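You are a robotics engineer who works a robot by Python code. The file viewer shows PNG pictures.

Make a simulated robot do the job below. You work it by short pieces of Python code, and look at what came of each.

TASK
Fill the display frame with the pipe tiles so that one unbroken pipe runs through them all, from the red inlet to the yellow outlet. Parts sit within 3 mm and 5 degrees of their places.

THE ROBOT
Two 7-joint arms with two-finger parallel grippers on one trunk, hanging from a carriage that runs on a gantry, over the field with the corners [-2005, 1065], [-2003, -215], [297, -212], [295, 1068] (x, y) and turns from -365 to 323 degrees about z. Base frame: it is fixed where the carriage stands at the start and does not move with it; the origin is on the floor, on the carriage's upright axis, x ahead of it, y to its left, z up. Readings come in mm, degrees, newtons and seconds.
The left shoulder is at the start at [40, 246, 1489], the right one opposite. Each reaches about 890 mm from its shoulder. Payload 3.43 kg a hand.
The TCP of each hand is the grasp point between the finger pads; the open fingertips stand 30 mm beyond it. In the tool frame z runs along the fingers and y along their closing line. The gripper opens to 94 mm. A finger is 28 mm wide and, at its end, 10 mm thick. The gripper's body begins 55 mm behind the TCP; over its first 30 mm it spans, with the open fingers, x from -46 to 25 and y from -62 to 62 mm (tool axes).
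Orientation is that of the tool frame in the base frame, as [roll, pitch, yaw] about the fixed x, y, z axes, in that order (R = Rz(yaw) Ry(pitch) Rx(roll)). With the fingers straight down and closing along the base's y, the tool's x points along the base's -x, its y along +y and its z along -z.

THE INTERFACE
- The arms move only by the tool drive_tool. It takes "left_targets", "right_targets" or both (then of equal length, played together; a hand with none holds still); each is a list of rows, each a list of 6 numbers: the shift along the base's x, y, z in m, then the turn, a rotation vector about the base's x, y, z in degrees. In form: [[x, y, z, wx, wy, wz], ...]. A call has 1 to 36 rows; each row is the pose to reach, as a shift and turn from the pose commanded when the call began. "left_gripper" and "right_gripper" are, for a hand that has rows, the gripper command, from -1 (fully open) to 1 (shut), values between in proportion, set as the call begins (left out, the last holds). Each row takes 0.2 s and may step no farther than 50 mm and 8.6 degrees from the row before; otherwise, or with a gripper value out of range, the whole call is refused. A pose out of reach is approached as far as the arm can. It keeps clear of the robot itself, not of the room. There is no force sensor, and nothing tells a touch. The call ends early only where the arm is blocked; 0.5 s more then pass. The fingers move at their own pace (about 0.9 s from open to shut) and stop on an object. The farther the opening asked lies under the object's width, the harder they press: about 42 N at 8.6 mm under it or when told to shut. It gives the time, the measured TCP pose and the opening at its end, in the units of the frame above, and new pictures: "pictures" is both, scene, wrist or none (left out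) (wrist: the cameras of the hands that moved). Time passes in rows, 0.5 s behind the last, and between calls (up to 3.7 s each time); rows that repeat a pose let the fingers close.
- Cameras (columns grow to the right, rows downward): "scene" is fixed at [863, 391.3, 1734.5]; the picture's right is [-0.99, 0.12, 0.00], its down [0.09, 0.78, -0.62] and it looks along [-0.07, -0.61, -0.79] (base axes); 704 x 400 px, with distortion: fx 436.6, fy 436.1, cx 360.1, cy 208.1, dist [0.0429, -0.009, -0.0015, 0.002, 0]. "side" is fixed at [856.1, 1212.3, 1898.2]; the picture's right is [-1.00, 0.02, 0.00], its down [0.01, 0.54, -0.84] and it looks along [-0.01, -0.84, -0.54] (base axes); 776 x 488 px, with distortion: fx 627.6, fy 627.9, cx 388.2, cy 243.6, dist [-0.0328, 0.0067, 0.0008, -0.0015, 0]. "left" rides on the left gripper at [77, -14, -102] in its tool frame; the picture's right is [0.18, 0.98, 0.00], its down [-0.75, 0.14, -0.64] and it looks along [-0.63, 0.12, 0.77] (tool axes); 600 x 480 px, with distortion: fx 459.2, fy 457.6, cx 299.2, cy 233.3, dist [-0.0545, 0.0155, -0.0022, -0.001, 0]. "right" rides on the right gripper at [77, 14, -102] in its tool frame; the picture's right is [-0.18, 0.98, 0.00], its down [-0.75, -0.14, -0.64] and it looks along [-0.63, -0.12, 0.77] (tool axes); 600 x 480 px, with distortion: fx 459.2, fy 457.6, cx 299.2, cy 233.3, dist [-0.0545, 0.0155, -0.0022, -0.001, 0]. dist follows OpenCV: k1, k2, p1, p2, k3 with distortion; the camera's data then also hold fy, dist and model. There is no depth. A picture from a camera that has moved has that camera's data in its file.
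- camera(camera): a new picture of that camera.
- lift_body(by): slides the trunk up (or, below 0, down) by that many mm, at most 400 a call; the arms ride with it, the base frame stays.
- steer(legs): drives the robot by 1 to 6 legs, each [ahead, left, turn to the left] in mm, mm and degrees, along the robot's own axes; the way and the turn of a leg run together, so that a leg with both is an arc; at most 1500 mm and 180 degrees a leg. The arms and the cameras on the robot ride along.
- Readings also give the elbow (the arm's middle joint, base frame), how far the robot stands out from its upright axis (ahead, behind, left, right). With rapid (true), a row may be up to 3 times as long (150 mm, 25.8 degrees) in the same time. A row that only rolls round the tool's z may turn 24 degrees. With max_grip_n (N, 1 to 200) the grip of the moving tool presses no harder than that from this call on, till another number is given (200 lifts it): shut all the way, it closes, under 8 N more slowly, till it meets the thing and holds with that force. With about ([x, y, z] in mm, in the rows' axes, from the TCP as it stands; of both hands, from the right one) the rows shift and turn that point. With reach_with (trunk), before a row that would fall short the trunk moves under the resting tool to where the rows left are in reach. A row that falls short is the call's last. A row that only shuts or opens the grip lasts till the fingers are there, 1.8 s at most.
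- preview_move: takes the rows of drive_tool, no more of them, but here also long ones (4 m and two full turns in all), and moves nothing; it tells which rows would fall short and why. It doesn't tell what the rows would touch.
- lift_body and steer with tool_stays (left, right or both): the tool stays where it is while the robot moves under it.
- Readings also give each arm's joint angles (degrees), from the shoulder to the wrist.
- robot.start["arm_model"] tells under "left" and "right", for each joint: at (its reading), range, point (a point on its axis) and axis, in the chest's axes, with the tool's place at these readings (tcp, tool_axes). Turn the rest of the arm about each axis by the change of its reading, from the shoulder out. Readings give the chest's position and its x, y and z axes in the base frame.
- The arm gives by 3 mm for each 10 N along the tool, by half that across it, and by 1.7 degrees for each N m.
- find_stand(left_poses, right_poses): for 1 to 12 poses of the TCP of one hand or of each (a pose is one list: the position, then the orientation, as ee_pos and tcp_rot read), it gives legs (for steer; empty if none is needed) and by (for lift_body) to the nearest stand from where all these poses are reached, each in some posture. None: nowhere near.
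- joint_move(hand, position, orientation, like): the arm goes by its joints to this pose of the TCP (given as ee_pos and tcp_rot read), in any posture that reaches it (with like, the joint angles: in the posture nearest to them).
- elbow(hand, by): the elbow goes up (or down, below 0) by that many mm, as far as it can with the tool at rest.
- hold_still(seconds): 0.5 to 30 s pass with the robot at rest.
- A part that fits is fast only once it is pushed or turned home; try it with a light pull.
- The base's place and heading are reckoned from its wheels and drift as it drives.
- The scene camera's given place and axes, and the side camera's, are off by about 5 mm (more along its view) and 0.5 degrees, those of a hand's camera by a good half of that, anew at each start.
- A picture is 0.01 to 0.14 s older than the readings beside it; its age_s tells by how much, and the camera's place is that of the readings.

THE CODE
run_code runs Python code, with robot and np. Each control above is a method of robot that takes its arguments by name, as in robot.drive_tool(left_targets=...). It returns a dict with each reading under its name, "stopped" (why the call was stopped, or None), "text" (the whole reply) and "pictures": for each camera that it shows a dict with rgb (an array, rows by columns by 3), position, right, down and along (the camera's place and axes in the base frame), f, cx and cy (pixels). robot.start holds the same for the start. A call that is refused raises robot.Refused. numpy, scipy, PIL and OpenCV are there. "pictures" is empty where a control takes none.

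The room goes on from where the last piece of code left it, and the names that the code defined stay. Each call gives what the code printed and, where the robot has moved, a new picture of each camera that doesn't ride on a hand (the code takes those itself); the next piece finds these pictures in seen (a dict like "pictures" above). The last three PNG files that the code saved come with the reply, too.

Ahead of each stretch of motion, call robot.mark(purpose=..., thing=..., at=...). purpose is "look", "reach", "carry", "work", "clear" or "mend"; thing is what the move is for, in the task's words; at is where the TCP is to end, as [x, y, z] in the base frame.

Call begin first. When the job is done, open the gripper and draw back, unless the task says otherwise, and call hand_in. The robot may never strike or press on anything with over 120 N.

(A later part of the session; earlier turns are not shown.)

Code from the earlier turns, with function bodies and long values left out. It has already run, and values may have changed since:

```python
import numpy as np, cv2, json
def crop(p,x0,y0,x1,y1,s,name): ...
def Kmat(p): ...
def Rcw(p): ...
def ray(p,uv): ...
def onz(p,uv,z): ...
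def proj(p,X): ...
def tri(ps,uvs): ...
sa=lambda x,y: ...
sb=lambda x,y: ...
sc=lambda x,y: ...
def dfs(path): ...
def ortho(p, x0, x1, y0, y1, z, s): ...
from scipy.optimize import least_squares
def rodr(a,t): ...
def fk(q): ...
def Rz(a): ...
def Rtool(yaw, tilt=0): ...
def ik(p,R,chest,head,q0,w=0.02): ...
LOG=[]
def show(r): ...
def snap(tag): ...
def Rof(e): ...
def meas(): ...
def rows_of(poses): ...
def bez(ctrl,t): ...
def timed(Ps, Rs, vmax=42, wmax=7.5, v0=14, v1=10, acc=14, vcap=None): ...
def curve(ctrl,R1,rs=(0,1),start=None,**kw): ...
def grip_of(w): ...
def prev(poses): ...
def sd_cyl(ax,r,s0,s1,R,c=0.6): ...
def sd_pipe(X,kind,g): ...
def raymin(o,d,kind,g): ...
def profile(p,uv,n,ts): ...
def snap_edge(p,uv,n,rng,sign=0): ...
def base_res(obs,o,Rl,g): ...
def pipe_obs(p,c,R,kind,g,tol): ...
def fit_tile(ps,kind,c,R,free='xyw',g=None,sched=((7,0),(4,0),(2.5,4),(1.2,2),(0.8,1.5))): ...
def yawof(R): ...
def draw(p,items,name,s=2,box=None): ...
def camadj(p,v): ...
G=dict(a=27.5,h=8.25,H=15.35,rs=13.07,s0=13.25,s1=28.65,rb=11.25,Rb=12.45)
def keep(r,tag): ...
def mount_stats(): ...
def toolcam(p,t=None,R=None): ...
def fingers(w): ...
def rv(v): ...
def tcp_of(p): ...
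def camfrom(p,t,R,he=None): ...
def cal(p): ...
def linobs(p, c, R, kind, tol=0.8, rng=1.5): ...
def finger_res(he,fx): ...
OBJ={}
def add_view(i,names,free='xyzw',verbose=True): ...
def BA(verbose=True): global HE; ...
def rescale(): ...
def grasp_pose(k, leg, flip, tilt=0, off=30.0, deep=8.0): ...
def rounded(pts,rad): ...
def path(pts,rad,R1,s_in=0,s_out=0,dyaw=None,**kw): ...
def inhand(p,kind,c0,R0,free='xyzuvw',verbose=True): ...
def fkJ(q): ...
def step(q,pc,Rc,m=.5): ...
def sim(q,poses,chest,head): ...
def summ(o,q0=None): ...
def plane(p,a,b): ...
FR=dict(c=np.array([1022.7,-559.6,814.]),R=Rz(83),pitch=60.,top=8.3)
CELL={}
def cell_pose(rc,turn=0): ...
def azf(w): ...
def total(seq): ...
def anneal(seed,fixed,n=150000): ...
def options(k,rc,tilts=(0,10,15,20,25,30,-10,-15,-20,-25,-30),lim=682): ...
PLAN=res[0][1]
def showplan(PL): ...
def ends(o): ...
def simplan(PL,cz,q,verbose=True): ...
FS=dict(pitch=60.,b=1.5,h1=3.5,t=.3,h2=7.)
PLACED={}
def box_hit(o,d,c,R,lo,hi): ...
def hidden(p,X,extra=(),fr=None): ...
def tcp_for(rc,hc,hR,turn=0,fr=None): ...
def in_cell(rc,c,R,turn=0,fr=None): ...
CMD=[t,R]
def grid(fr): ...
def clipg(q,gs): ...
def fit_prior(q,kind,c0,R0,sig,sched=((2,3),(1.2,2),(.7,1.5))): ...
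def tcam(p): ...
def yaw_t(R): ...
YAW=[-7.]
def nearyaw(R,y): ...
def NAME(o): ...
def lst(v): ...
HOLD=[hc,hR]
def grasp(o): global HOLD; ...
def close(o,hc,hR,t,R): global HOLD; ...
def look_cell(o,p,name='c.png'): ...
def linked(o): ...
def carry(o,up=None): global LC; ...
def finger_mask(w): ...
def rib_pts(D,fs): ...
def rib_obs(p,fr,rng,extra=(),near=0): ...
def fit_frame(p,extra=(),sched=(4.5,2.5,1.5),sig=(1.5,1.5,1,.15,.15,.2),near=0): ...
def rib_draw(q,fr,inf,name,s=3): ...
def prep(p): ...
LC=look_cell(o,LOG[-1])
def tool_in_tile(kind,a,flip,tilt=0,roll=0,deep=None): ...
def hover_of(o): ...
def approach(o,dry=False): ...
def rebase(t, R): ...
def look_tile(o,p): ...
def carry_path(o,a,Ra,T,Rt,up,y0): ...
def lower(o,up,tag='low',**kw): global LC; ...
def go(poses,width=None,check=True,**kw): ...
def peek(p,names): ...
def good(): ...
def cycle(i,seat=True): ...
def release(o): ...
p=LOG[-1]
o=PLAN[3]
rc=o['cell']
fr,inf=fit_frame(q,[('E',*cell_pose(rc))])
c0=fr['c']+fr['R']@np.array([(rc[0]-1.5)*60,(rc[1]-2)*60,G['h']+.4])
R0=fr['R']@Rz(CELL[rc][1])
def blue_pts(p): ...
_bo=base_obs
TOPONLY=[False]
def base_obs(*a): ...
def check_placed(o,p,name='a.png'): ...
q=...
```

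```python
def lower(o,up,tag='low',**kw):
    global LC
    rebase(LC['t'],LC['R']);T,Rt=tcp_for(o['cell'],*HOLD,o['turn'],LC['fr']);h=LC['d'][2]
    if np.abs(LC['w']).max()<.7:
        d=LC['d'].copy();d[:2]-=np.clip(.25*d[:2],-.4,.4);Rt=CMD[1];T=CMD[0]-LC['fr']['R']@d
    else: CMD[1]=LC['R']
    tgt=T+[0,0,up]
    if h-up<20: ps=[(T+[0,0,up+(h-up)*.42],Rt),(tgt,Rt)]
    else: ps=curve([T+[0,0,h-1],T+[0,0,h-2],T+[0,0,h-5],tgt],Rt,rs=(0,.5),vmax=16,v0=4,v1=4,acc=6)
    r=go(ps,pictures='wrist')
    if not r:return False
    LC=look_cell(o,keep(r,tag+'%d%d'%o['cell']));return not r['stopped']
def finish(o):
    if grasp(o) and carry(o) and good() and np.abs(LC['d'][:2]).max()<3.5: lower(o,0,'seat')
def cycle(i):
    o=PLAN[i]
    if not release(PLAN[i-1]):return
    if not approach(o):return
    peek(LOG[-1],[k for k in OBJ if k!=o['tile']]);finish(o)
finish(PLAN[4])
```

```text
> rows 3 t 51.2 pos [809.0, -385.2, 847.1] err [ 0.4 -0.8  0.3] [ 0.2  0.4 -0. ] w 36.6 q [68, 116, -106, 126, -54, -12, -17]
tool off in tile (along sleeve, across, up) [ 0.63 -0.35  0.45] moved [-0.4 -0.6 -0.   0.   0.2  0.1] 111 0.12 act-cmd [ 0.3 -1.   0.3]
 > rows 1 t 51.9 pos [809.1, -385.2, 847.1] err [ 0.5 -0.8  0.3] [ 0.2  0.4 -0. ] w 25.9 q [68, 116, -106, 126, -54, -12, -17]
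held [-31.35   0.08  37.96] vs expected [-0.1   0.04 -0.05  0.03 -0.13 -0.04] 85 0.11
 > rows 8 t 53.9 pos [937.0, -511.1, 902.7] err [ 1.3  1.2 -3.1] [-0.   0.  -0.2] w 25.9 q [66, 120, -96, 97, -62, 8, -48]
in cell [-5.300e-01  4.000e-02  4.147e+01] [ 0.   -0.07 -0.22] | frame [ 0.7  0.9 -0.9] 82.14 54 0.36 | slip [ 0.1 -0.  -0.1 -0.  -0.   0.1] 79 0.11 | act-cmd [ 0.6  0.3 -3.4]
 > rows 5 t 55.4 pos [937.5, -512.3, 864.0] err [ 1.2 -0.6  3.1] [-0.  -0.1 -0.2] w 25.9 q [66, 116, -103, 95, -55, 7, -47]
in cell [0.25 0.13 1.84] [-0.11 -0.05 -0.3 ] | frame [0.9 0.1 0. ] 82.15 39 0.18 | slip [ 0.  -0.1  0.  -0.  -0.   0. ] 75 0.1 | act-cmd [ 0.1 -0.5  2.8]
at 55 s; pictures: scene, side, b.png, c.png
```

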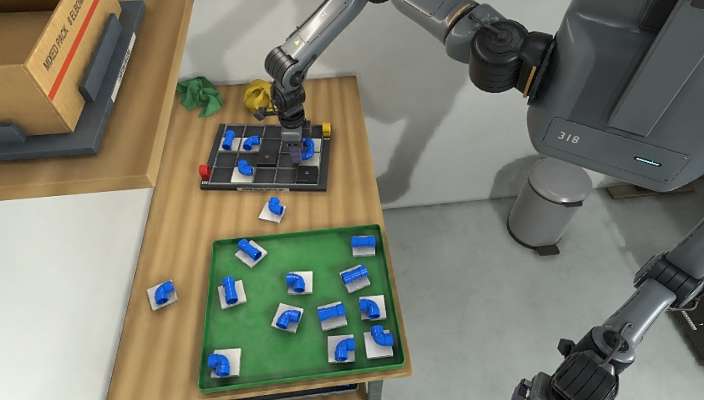

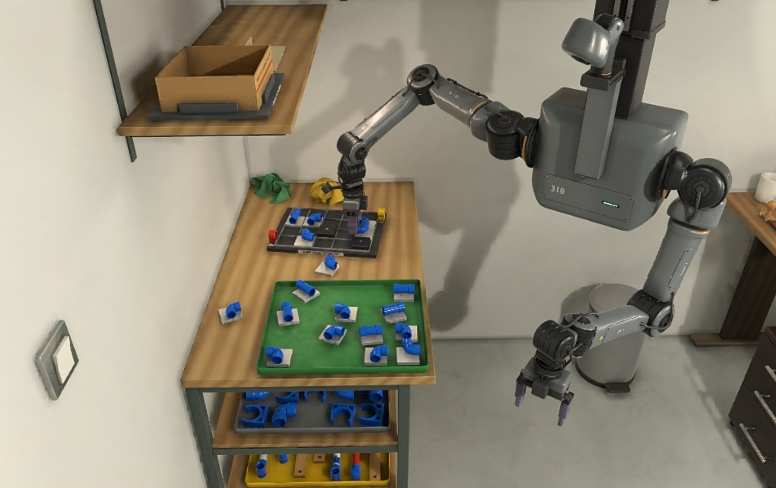

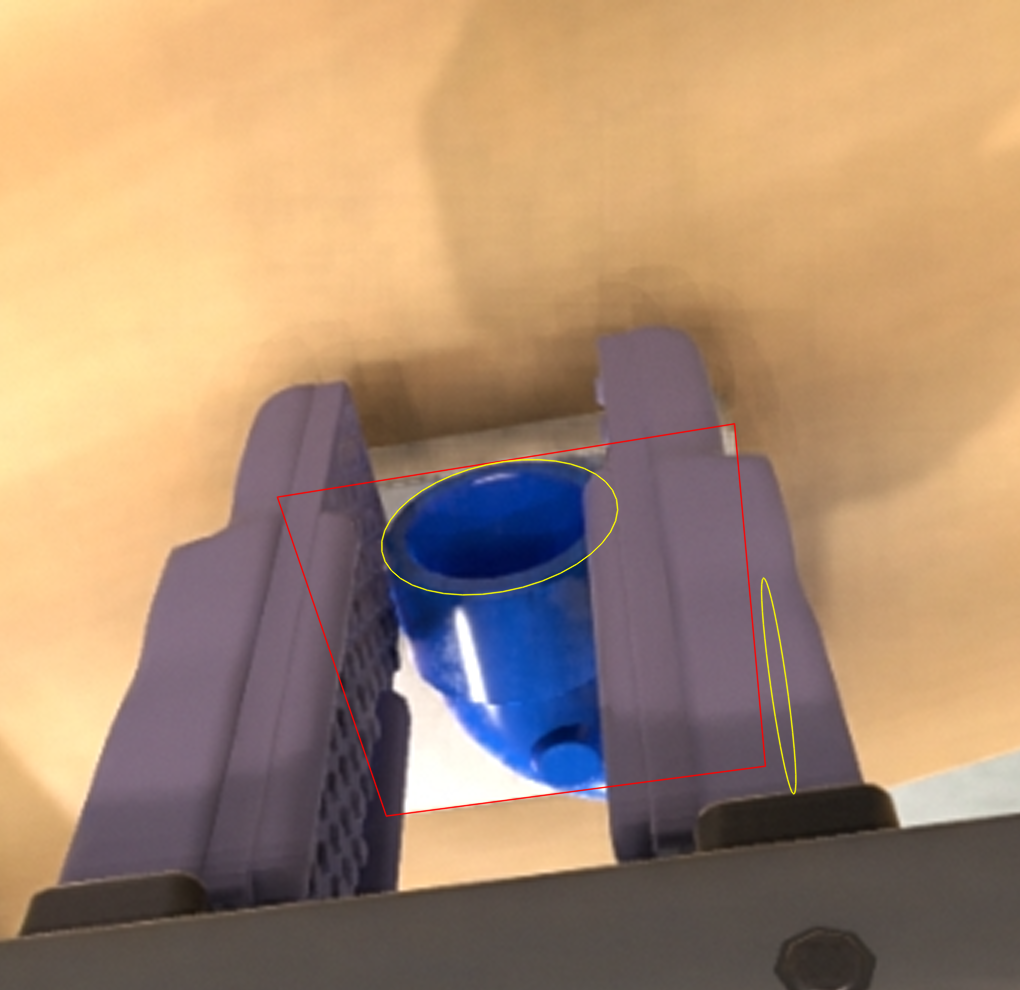

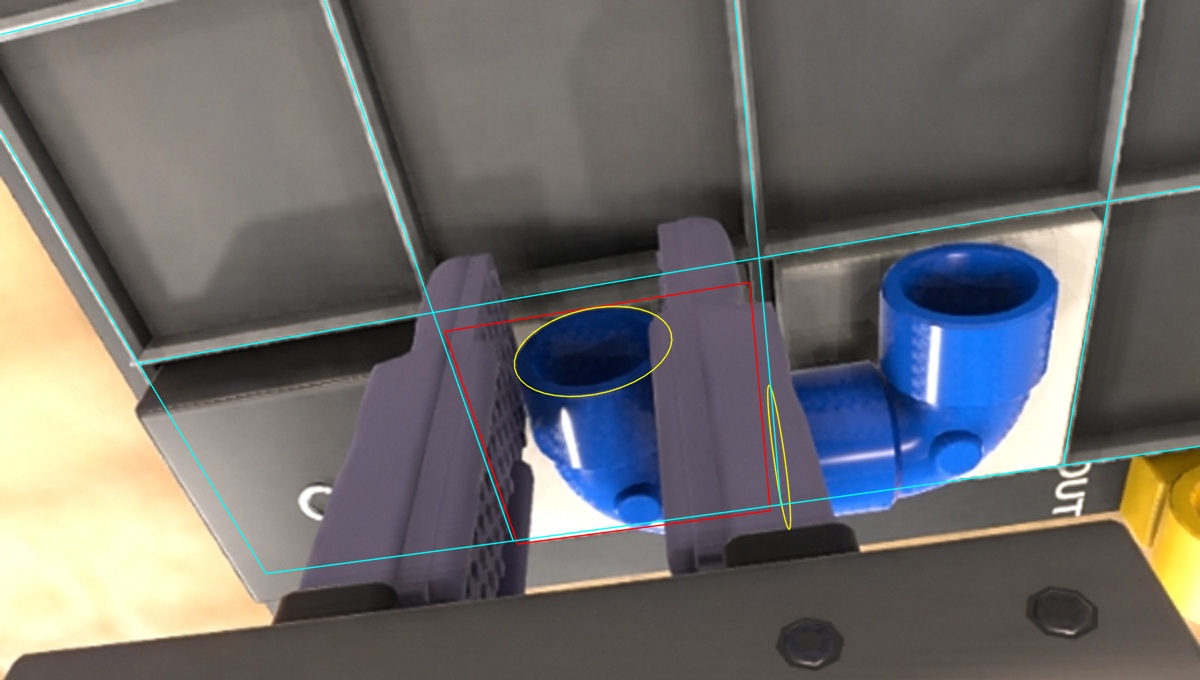

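```python
def finish(o):
    if grasp(o) and carry(o,46 if linked(o) else 26) and good() and np.abs(LC['d'][:2]).max()<3.5: lower(o,-.7,'seat')
cycle(5)
```

```text
> rows 1 t 56.1 pos [937.6, -512.3, 863.9] err [ 1.3 -0.6  3. ] [-0.   0.  -0.2] w 36.6 q [66, 116, -103, 95, -55, 7, -47]
released: in cell [0.46 0.49 0.73] [ 0.33 -0.03 -0.11] n 112 0.1 frame [0.8 0.  0. ] 36 0.18
whole: every row is in reach
 > rows 15 t 59.6 pos [817.9, -40.4, 898.7] err [0.9 0.2 2.3] [-0.3 -0.2 -0.5] w 36.6 q [92, 58, -107, 107, -75, -4, 15]
E8 seen [787.  -40.3 812.3] -1.6 moved [ 0.7 -0.6 -0.6] 158 0.13
act-cmd [ 0.9 -0.6  2.3]
  also E11 [866.9  43.4 812.5] 87.6 moved [ 0.7 -0.8 -0.4] 133 0.11
  also S5 [ 819.1 -118.9  812.4] 18.0 moved [-0.4  0.6 -0.5] 159 0.15
 > rows 3 t 60.5 pos [817.6, -42.7, 849.8] err [-0.1 -1.6  0. ] [ 0.3 -0.4 -0.1] w 36.6 q [86, 57, -108, 104, -69, -8, 12]
tool off in tile (along sleeve, across, up) [-1.24 -1.78 -2.2 ] moved [0.9 0.  1.5 0.  0.  0.2] 129 0.12 act-cmd [-0.4 -1.6 -0.8]
 > rows 1 t 61.2 pos [817.1, -41.1, 848.4] err [-0.6  0.  -1.4] [ 0.3 -0.4 -0.1] w 26.0 q [86, 57, -108, 104, -69, -8, 12]
held [-29.82  -0.04  35.45] vs expected [-0.15 -0.11  0.33 -0.08  0.04  0.08] 72 0.1
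 > rows 18 t 65.2 pos [1009.9, -613.3, 905.5] err [-1.  -0.1  0.1] [0. 0. 0.] w 26.0 q [66, 110, -99, 65, -64, 20, 22]
in cell [ 0.68  1.08 45.87] [ 0.05 -0.08 -0.06] | frame [ 0.4 -1.  -0.6] 82.18 78 0.21 | slip [-0.1 -0.1  0.1 -0.   0.   0. ] 68 0.16 | act-cmd [-0.7 -0.2 -0.8]
 > rows 5 t 66.5 pos [1011.9, -613.5, 861.9] err [0.8 0.5 3.8] [-0.1 -0.1 -0.1] w 26.0 q [68, 106, -109, 63, -55, 22, 25]
in cell [-0.84  0.32  2.01] [ 0.01  0.05 -0.19] | frame [0.7 0.2 0.1] 82.23 62 0.29 | slip [-0.1 -0.  -0.3  0.  -0.2 -0. ] 50 0.15 | act-cmd [0.2 0.3 3.5]
at 66 s; pictures: scene, side, a.png, b.png, c.png
```

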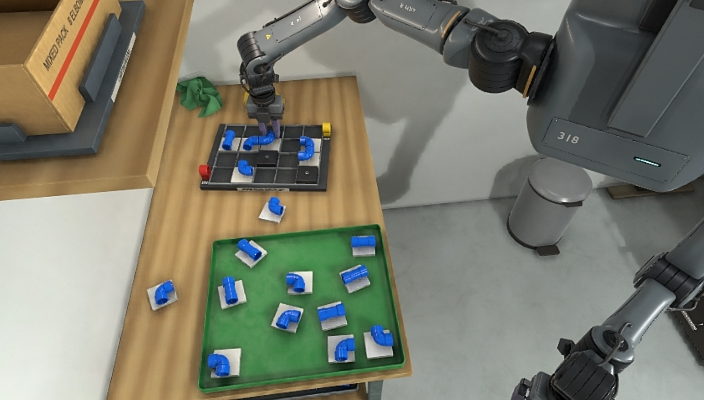

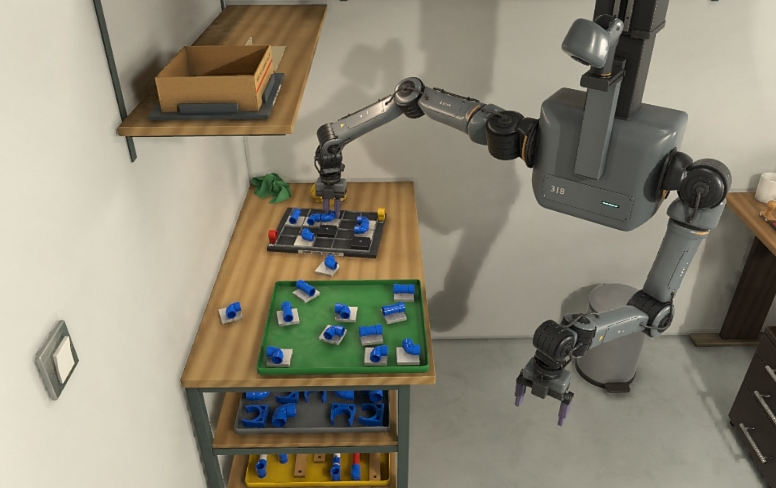

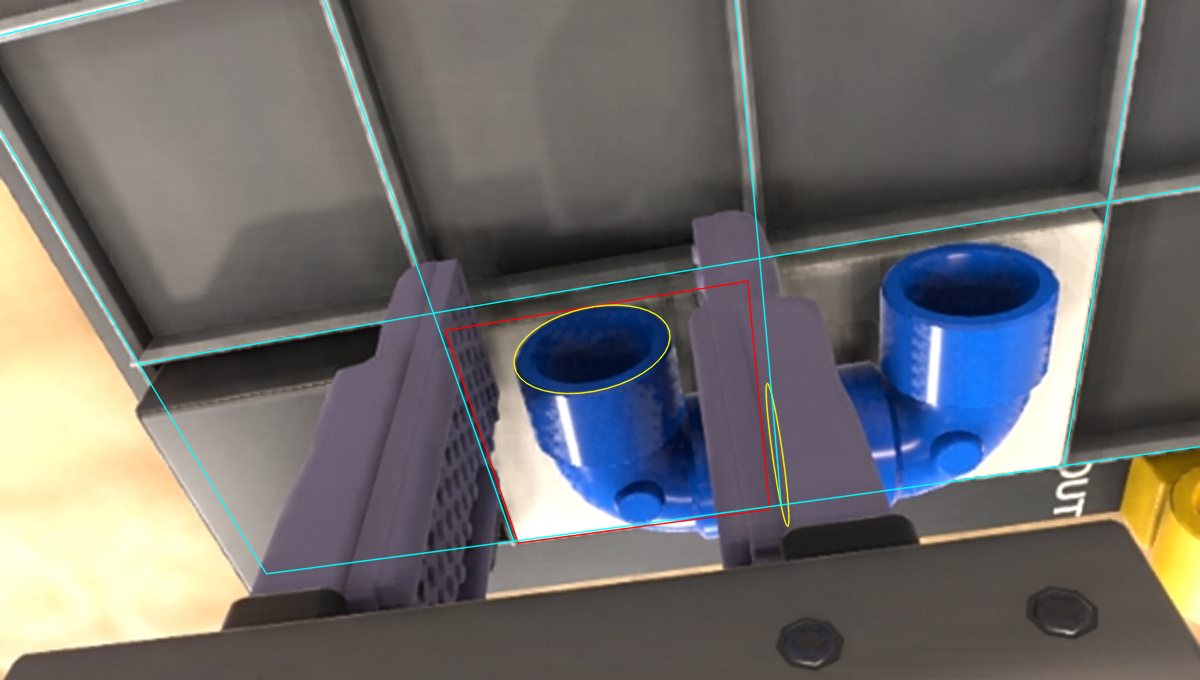

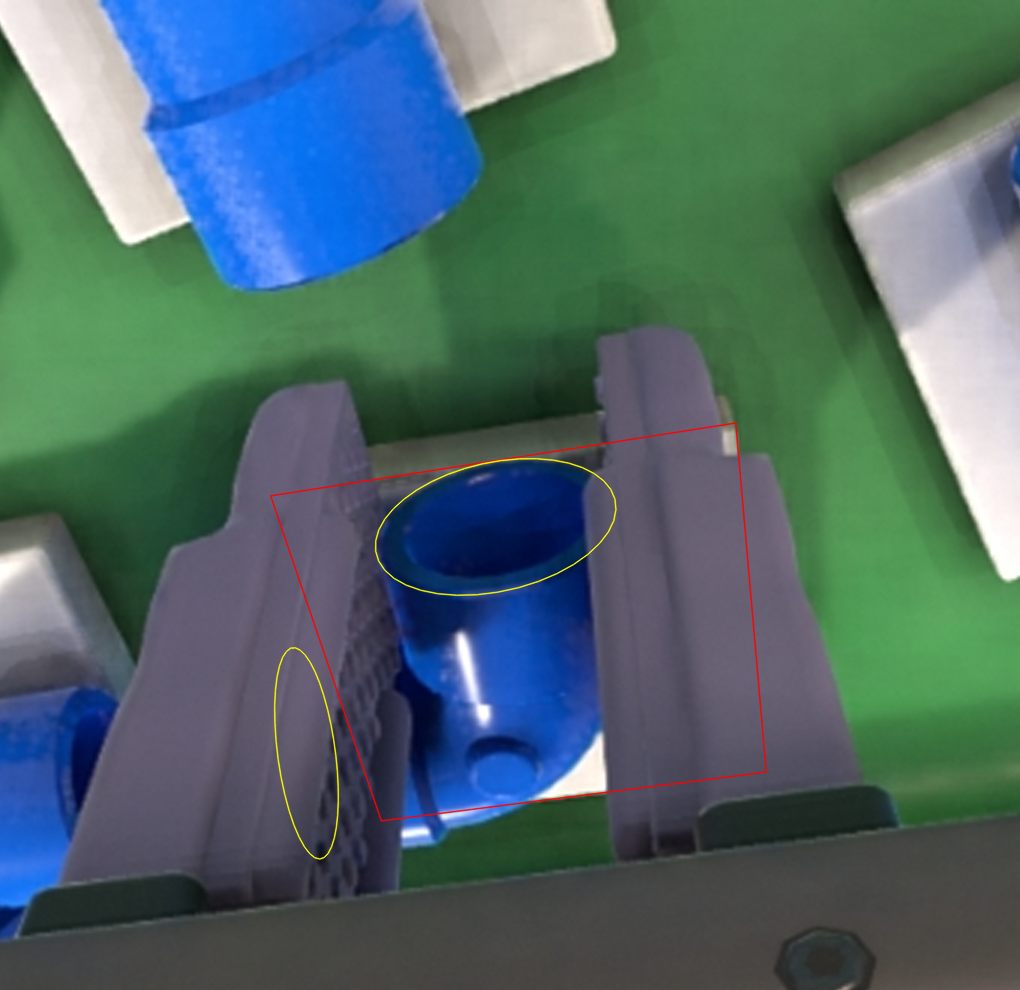

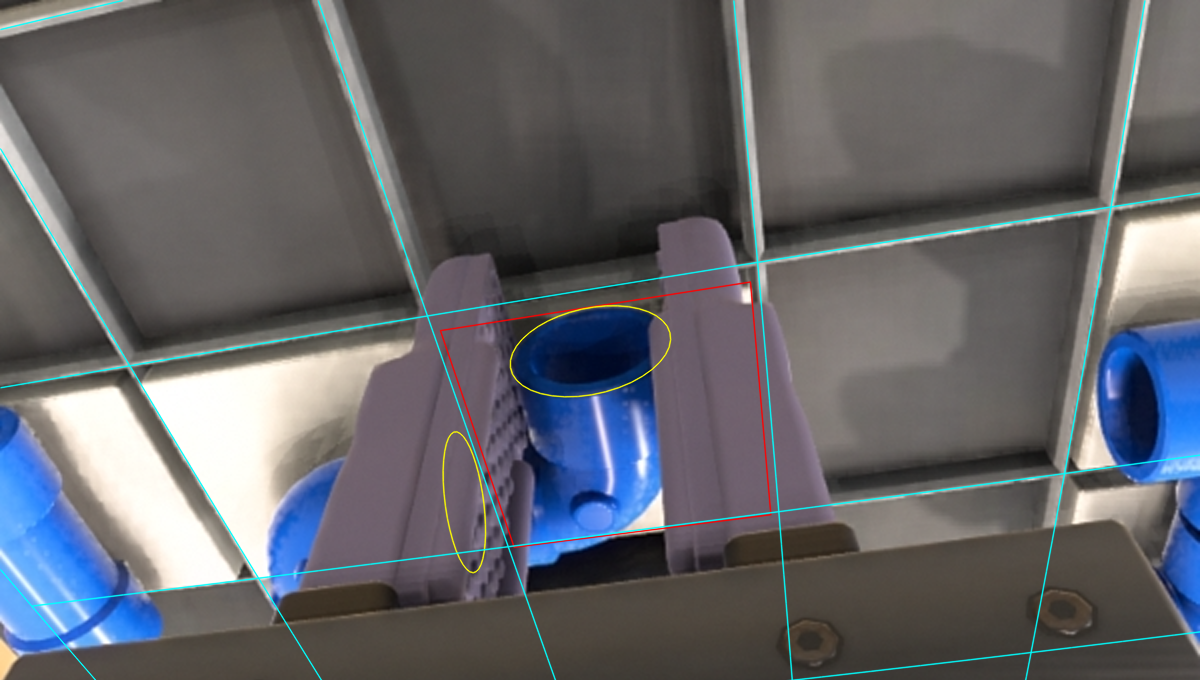

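```python
ZT={'tray':812.6,'wood':808.8}
def grasp(o):
    global HOLD
    k=o['tile'];kind=k[0];(a,Ra),(b,Rb)=ends(o);z=Ra[:,2]
    ps=curve([a-z*42,a-z*24,a],Ra,rs=(0,.5),vmax=28,v1=7,acc=10)
    t=prev((ps+carry_path(o,a,Ra,b,Rb,0,YAW[0]))[:36])
    if 'every row' not in t:print(t);return False
    robot.mark(purpose='reach',thing=NAME(o),at=lst(a))
    r=go(ps,pictures='wrist',check=False);p=keep(r,'at'+k);q=cal(p);t,R=tcp_of(p)
    c,Rr,x,n,rms=fit_prior(q,kind,np.r_[OBJ[k][0][:2],ZT[OBJ[k][2]]],OBJ[k][1],[1.,1.,.35,.2,.2,.5]);hc,hR=R.T@(c-t),R.T@Rr
    tn,Rn=tool_in_tile(kind,o['a'],o['flip'],o['tilt'],o['roll']);err=hR.T@(-hc)-tn;err=Rz(-o['a'])@err
    print('tool off in tile (along sleeve, across, up)',np.round(err,2),'moved',np.round(x,1),n,round(rms,2),'act-cmd',np.round(t-CMD[0],1))
    if abs(err[1])>3.5 or abs(err[0])>3 or abs(err[2])>3.2 or r['stopped']:
        draw(q,[(kind,c,Rr)],'b.png',2,(0,0,600,340));print('CHECK');return False
    return close(o,hc,hR,t,R)
cycle(6)
```

```text
> rows 1 t 67.4 pos [1011.9, -612.4, 860.6] err [0.8 1.6 2.5] [0.1 0.  0. ] w 36.8 q [68, 106, -110, 62, -55, 23, 25]
released: in cell [0.07 0.03 1.11] [-0.03 -0.23  0.06] n 107 0.11 frame [ 0.3 -0.  -0.4] 54 0.35
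whole: every row is in reach
 > rows 9 t 69.6 pos [1003.3, -370.9, 894.6] err [1.7 1.4 2.5] [0.1 0.4 0.1] w 36.8 q [69, 99, -89, 88, -71, 4, 66]
E2 seen [1013.4 -343.9  809.1] 158.4 moved [ 0.5 -0.1  0.5] 154 0.12
act-cmd [0.7 1.  1.9]
 > rows 3 t 70.6 pos [1003.6, -371.9, 844.4] err [ 1.5  0.5 -2.2] [ 0.1  0.4 -0. ] w 36.8 q [65, 96, -94, 85, -62, 5, 67]
tool off in tile (along sleeve, across, up) [-0.41  0.54 -1.53] moved [-0.3  0.2  0.   0.1 -0.1  0.2] 92 0.12 act-cmd [ 0.3  0.3 -1.8]
 > rows 1 t 71.4 pos [1003.7, -372.1, 844.6] err [ 1.6  0.3 -2. ] [ 0.1  0.4 -0. ] w 25.6 q [65, 96, -94, 85, -62, 5, 67]
held [-30.65   0.04  35.97] vs expected [-0.29  0.15  0.05  0.08 -0.09 -0.07] 53 0.09
 > rows 9 t 73.6 pos [954.6, -604.1, 906.3] err [2.7 1.8 0.4] [-0.  -0.1  0.1] w 25.6 q [66, 120, -100, 82, -61, 16, 28]
in cell [ 0.64 -0.2  45.85] [-0.12  0.03  0.08] | frame [0.3 0.8 0.1] 82.08 51 0.23 | slip [ 0.   0.  -0.1  0.  -0.1 -0. ] 81 0.11 | act-cmd [ 0.5  1.4 -0.1]
 > rows 5 t 74.9 pos [951.2, -606.2, 861.1] err [-1.  -1.3  1.8] [-0.1 -0.4 -0.2] w 25.6 q [69, 117, -109, 80, -54, 15, 30]
in cell [-1.2   0.52  1.17] [-0.43  0.02 -0.26] | frame [ 0.5  0.  -0.5] 82.07 39 0.34 | slip [ 0.  -0.  -0.3  0.  -0.2 -0.1] 79 0.1 | act-cmd [-0.9 -2.   1.4]
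at 75 s; pictures: scene, side, a.png, b.png, c.png
```

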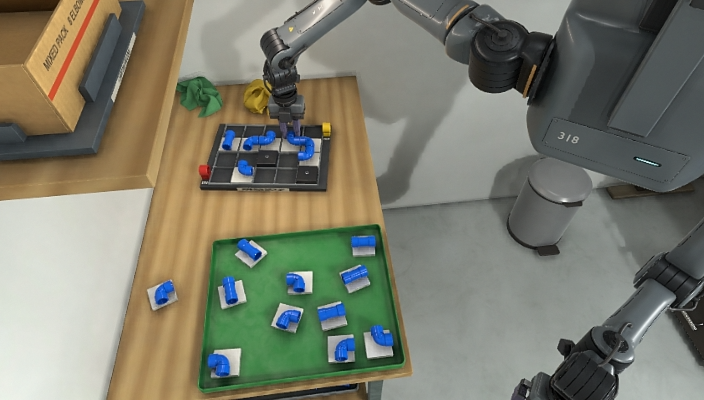

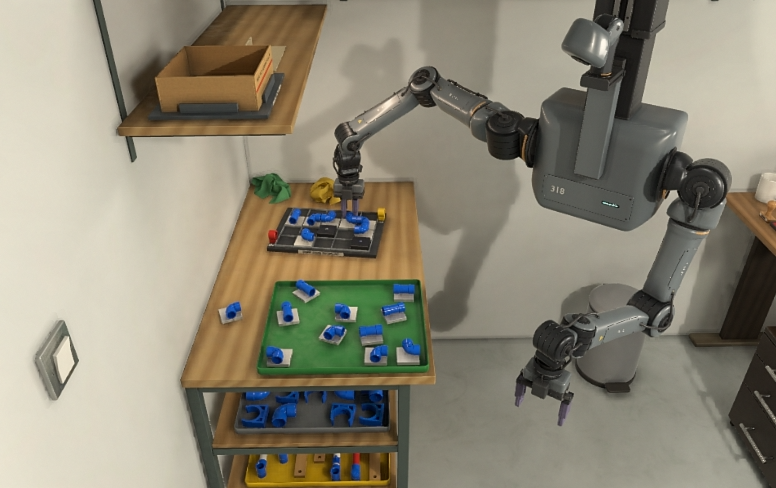

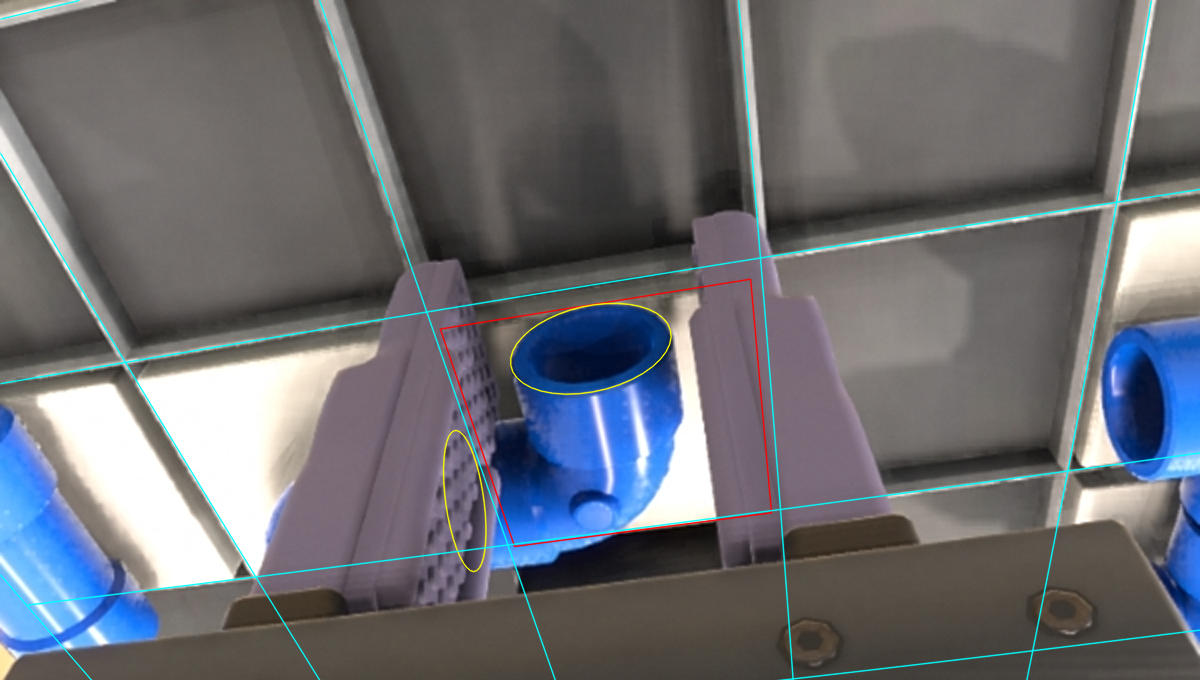

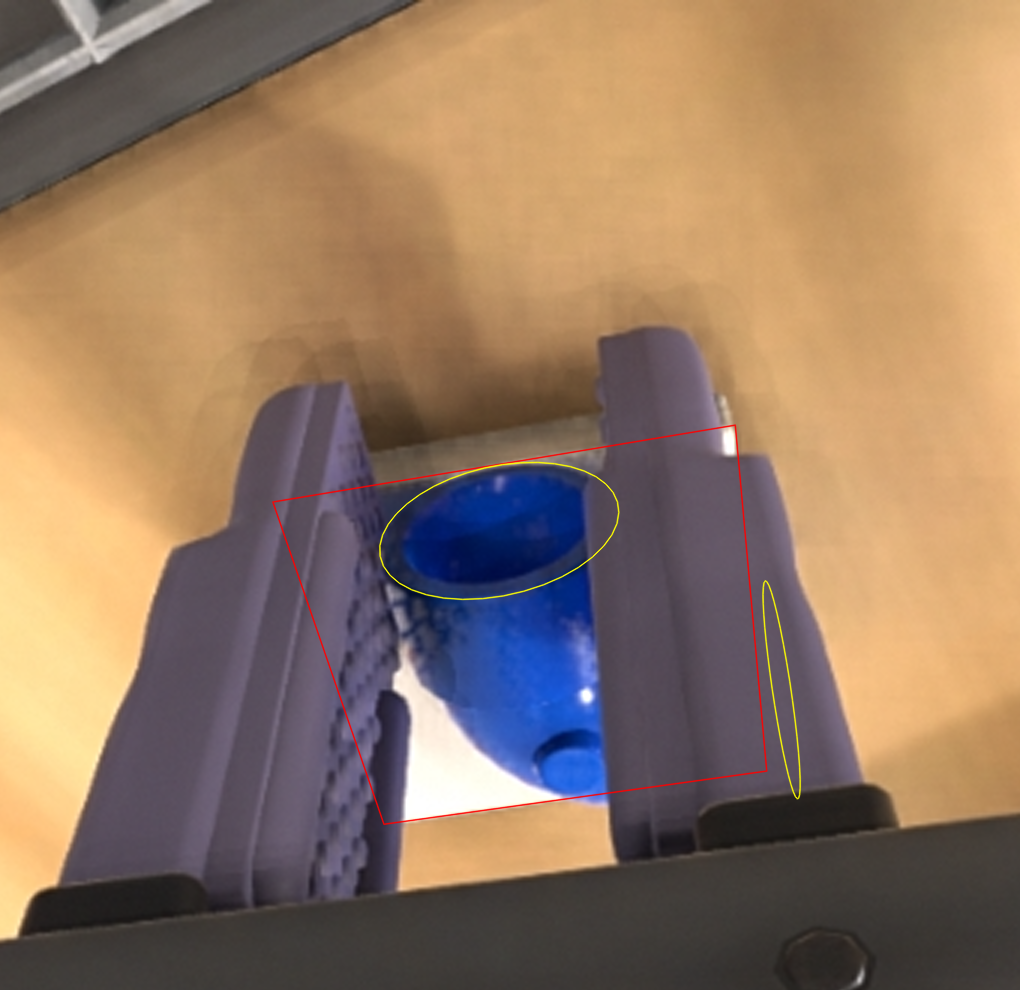

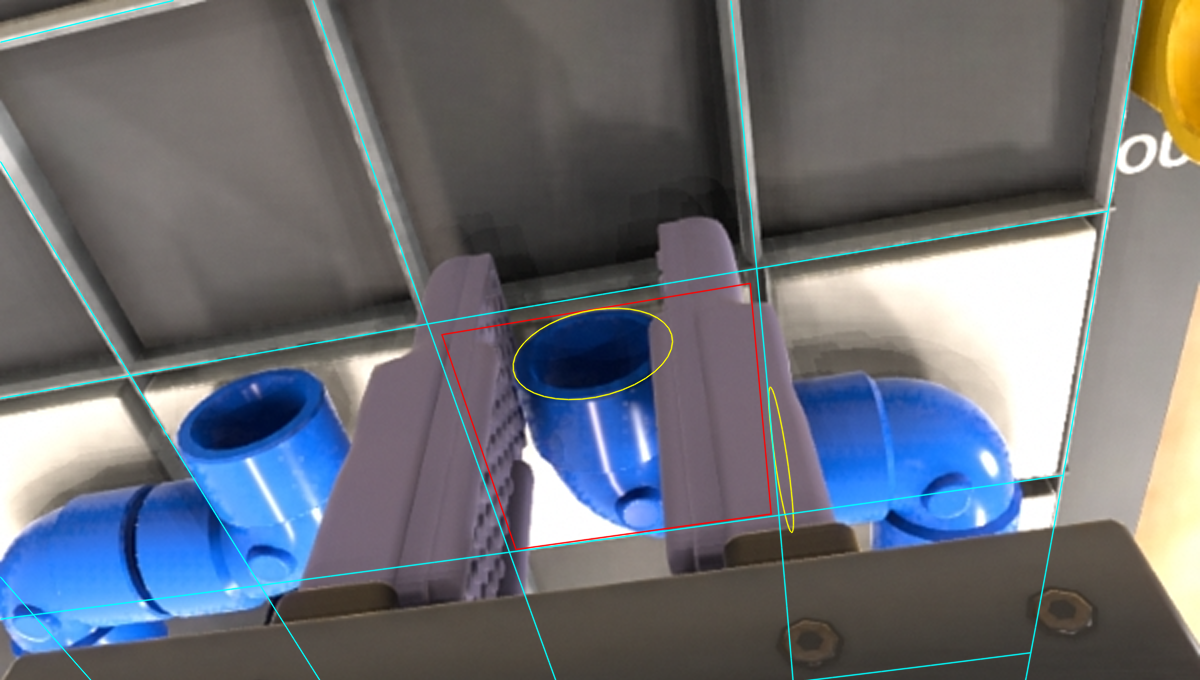

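```python
def lower(o,up,tag='low',**kw):
    global LC
    rebase(LC['t'],LC['R']);T,Rt=tcp_for(o['cell'],*HOLD,o['turn'],LC['fr']);h=LC['d'][2]
    if np.abs(LC['w']).max()<.8:
        d=LC['d'].copy();d[:2]-=np.clip(.45*d[:2],-.7,.7);Rt=CMD[1];T=CMD[0]-LC['fr']['R']@d
    else: CMD[1]=LC['R']
    tgt=T+[0,0,up]
    if h-up<20: ps=[(T+[0,0,up+(h-up)*.42],Rt),(tgt,Rt)]
    else: ps=curve([T+[0,0,h-1],T+[0,0,h-2],T+[0,0,h-5],tgt],Rt,rs=(0,.5),vmax=16,v0=4,v1=4,acc=6)
    r=go(ps,pictures='wrist')
    if not r:return False
    LC=look_cell(o,keep(r,tag+'%d%d'%o['cell']));return not r['stopped']
FR['c']=FR['c']+[.45,0,0]
cycle(7)
```

```text
> rows 1 t 75.8 pos [950.8, -606.1, 860.8] err [-1.4 -1.2  1.5] [-0.  -0.2 -0.1] w 36.9 q [69, 117, -109, 80, -54, 16, 29]
released: in cell [-0.94  0.47  1.04] [ 0.18 -0.48  0.5 ] n 129 0.12 frame [-0.5  0.3  0. ] 35 0.33
whole: every row is in reach
 > rows 19 t 80.0 pos [864.4, 57.5, 897.6] err [-3.1 -0.6  1.6] [ 0.1  0.1 -0. ] w 36.9 q [95, 42, -113, 82, -71, 6, 98]
E11 seen [865.8  44.5 813.1] 87.2 moved [-1.1  1.   0.6] 198 0.12
act-cmd [-2.6 -1.   1.7]
 > rows 4 t 81.2 pos [867.8, 75.3, 851.0] err [0.5 0.2 0.4] [ 0.1  0.2 -0. ] w 36.9 q [89, 37, -113, 74, -67, 6, 96]
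tool off in tile (along sleeve, across, up) [-0.41 -0.06  0.69] moved [-0.4 -0.3 -0.1  0.   0.  -0.2] 161 0.11 act-cmd [-0.2 -0.7  0.1]
 > rows 1 t 81.9 pos [867.7, 75.3, 850.9] err [0.4 0.2 0.3] [ 0.   0.1 -0.1] w 25.6 q [89, 37, -113, 74, -67, 6, 96]
held [ 3.025e+01 -2.000e-02  3.813e+01] vs expected [-0.1  -0.   -0.02  0.03  0.03 -0.12] 159 0.07
 > rows 17 t 85.8 pos [972.6, -485.2, 908.9] err [3.8 1.1 0.9] [ 0.4 -0.2  0. ] w 25.6 q [65, 114, -92, 92, -65, 9, 43]
in cell [ 1.02 -2.97 46.4 ] [-0.11 -0.37  0.06] | frame [0.2 0.3 0.1] 82.13 15 0.09 | slip [-0.1 -0.   0.5  0.2  0.1  0.1] 140 0.13 | act-cmd [3.  0.6 0.7]
at 86 s; pictures: scene, side, a.png, b.png, c.png
```

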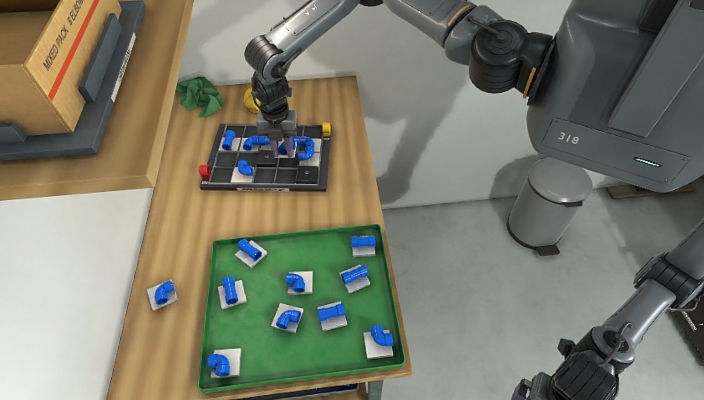

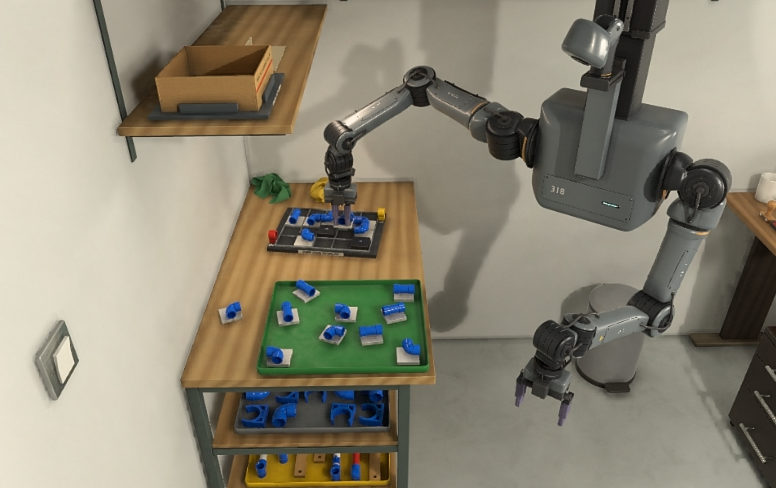

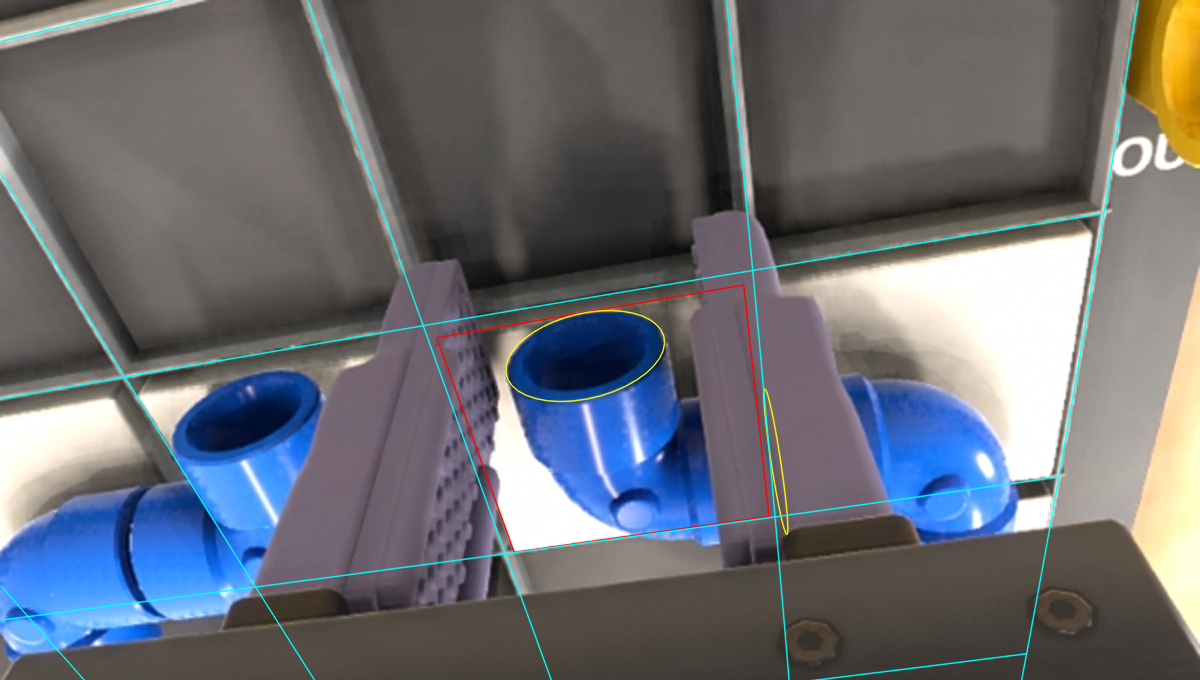

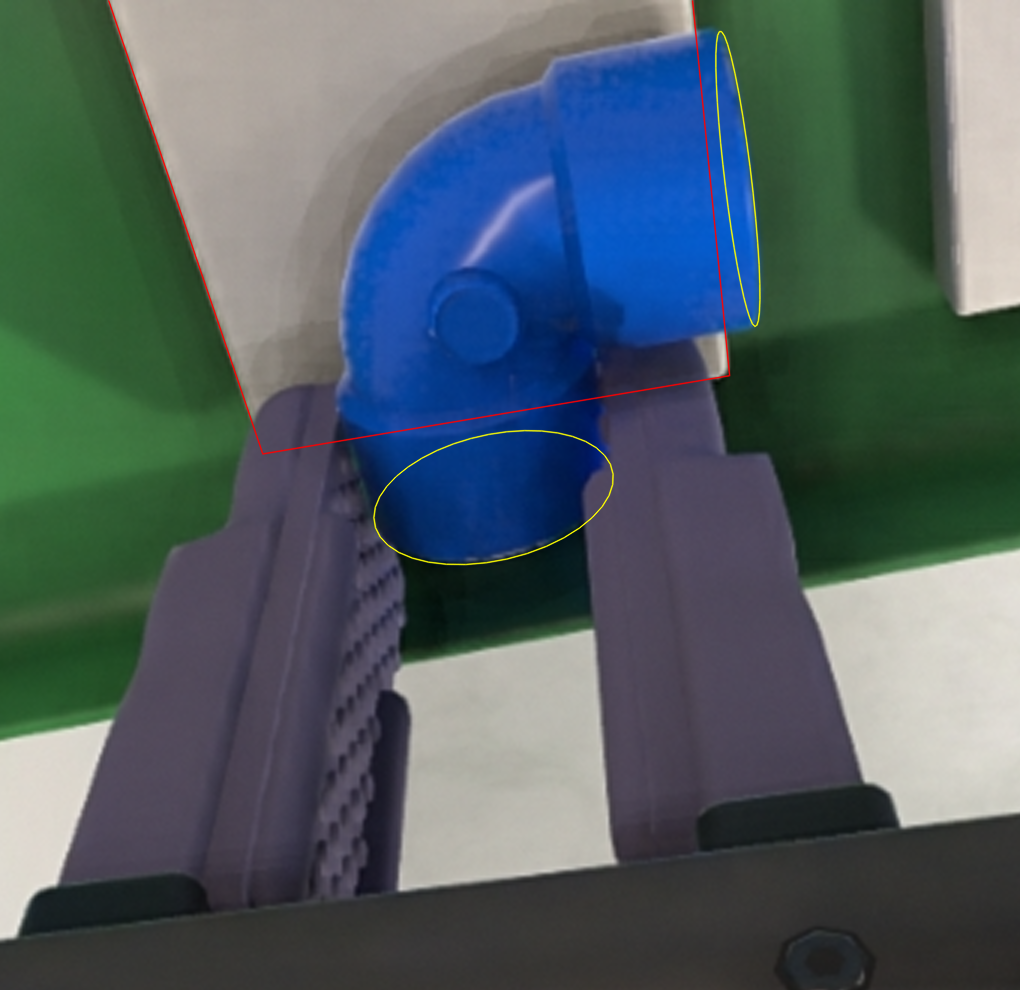

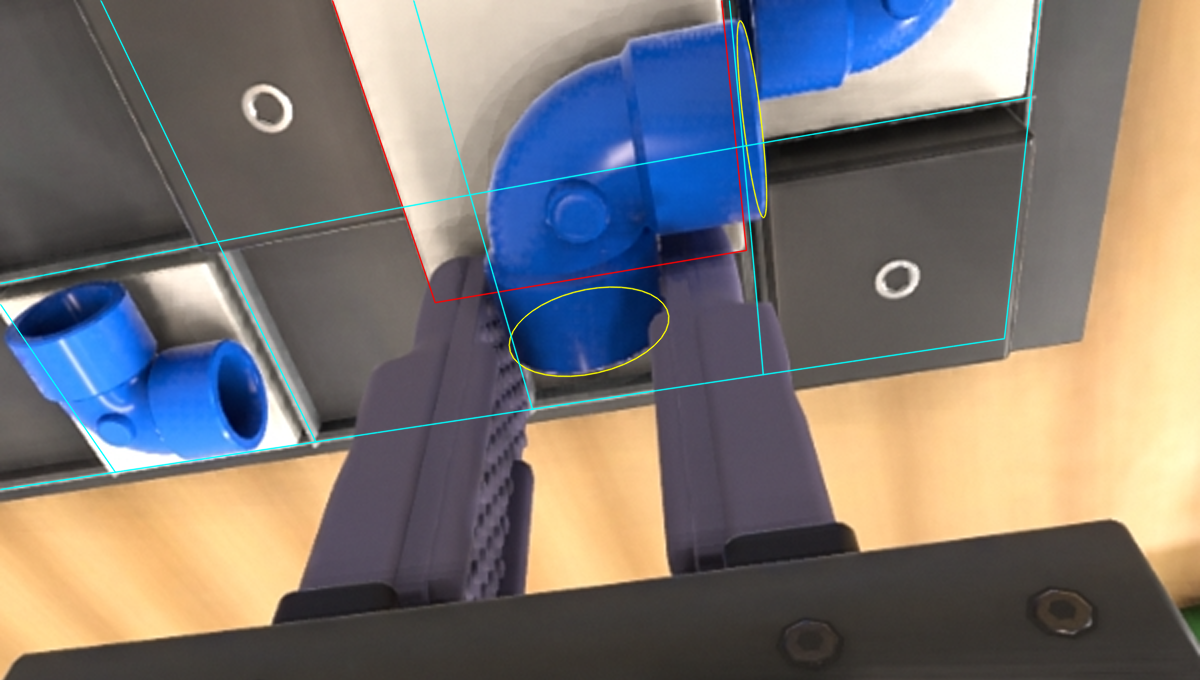

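```python
def screw_uv(q,X):
    uv=proj(q,X)[0];cam=Rcw(q)@(X-q['position'])
    if cam[2]<50 or not(25<uv[0]<575 and 22<uv[1]<330) or abs(cam[0])>.7*cam[2]:return None
    th=np.linspace(0,2*np.pi,28,endpoint=False);ring=proj(q,X+4.6*np.c_[np.cos(th),np.sin(th),0*th]);c=uv.copy()
    for rng in(5,2.5,2):
        r_=ring-uv+c;iu=np.round(r_).astype(int)
        if q['occ'][iu[:,1],iu[:,0]].any() or q['blue'][iu[:,1],iu[:,0]].any():return None
        n=(ring-uv)/np.linalg.norm(ring-uv,axis=1,keepdims=True);e,st=snap_edge(q,r_,n,rng,sign=-1);ok=st>25
        if ok.sum()<22:return None
        s=least_squares(lambda x:((e-(ring-uv)*x[2]-x[:2])*n).sum(1)[ok],[*c,1.],loss='soft_l1',f_scale=.3);c=s.x[:2]
    return (c,s.x[2]) if np.sqrt(np.mean(s.fun**2))<.6 else None
SCR=[np.array([30.,0,23]),np.array([90.,120,23])]
rays=[[],[]]
for i,p in enumerate(LOG):
    if 'fr' not in p and i not in(9,10,11):continue
    q=cal(p);fr=p.get('fr')
    if i in(9,10,11):
        pl=dict(PLACED);PLACED.clear();fr,inf=fit_frame(q,p['ex']);PLACED.update(pl)
    elif p['finf']['n']<28:continue
    for j in(0,1):
        s=screw_uv(q,fr['c']+fr['R']@SCR[j])
        if s:rays[j].append((fr['R'].T@(q['position']-fr['c']),ray(q,s[0])[0]@fr['R']));o_,d_=rays[j][-1];print(i,p['tag'],j,np.round(s[1],2),np.round(o_+d_*(23-o_[2])/d_[2],2),np.round(d_,2))
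for j in(0,1):
    if len(rays[j])>2:
        A=sum(np.eye(3)-np.outer(d,d) for o_,d in rays[j]);b=sum((np.eye(3)-np.outer(d,d))@o_ for o_,d in rays[j]);print(j,np.linalg.solve(A,b))
p=LOG[-1];q=cal(p)
for j in(0,1):
    s=screw_uv(q,p['fr']['c']+p['fr']['R']@SCR[j]);print(s,None if s is None else p['fr']['R'].T@(onz(q,s[0],p['fr']['c'][2]+23)[0]-p['fr']['c']))
```

```text
9 hov31 0 1.0 [30.78  0.49 23.  ] [-0.34 -0.23 -0.91]
10 low31 0 1.01 [31.21  0.46 23.  ] [-0.45 -0.28 -0.85]
11 seat31 0 1.02 [31.2   0.69 23.  ] [-0.48 -0.29 -0.83]
29 hov14 1 1.01 [ 88.29 118.49  23.  ] [ 0.58  0.46 -0.68]
0 [30.05336074 -0.09401321 20.93308123]
(array([133.22258847,  53.99726192]), np.float64(1.0035743579911651)) [29.29582774  0.43517682 22.99815052]
(array([448.2872568 , 139.35185434]), np.float64(1.018517176484867)) [ 88.49943071 118.94391861  23.04145195]
at 86 s; pictures: none, as the robot has not moved
```

```python
SCR=[np.array([30.,0,20.7]),np.array([90.,120,20.7])]
def fit_frame(p,extra=(),sched=(3.5,2.5,1.5),sig=(1.,1.,.8,.15,.15,.15),near=0):
    x=np.zeros(6);sig=np.array(sig);o=p['position']+p['along']*170;prep(p)
    def un(x):Q=rv(x[3:]);return dict(FR,c=o+Q@(FR['c']-o)+x[:3],R=Q@FR['R'])
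    sc=[(S_,screw_uv(p,FR['c']+FR['R']@S_)) for S_ in SCR];sc=[(a,b[0]) for a,b in sc if b and abs(b[1]-1)<.08]
    for j,rng in enumerate(sched):
        D,q,nn=rib_obs(p,un(x),rng,extra,0);L=rib_pts(D,FS)
        def f(x):
            fr=un(x);e=((proj(p,L@fr['R'].T+fr['c'])-q)*nn).sum(1) if len(L) else np.zeros(0)
            return np.r_[np.sign(e)*np.sqrt(.6*(np.sqrt(.09+e*e)-.3)),x/sig*.8,*[1.5*(proj(p,fr['c']+fr['R']@a)[0]-b) for a,b in sc]]
        s=least_squares(f,x);x=s.x
    return un(x),dict(D=D,q=q,nn=nn,res=s.fun[:len(D)],n=len(D)+12*len(sc),rms=float(np.sqrt(np.mean(s.fun[:len(D)]**2))) if len(D) else .1,x=x,screws=len(sc))
def good(): return LC['rms']<.42 and LC['n']>=15 and np.abs(LC['slip']).max()<1.2
o=PLAN[7];LC=look_cell(o,LOG[-1])
if good():lower(o,-.7,'seat')
```

```text
in cell [ 1.13 -2.53 46.29] [-0.09 -0.36  0.06] | frame [0.6 0.1 0.2] 82.12 38 0.12 | slip [-0.1 -0.   0.5  0.2  0.1  0.1] 140 0.13 | act-cmd [3.  0.6 0.7]
 > rows 5 t 87.2 pos [971.3, -486.0, 862.9] err [1.4 0.1 1.2] [ 0.3 -0.1 -0.1] w 25.6 q [65, 110, -99, 90, -57, 9, 44]
in cell [ 0.37 -0.63  0.85] [-0.06 -0.26 -0.02] | frame [ 0.9 -0.  -0.1] 82.08 32 0.06 | slip [-0.2  0.   0.5  0.   0.2  0.2] 112 0.09 | act-cmd [ 0.3 -0.2  1.2]
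at 87 s; pictures: scene, side, c.png
```

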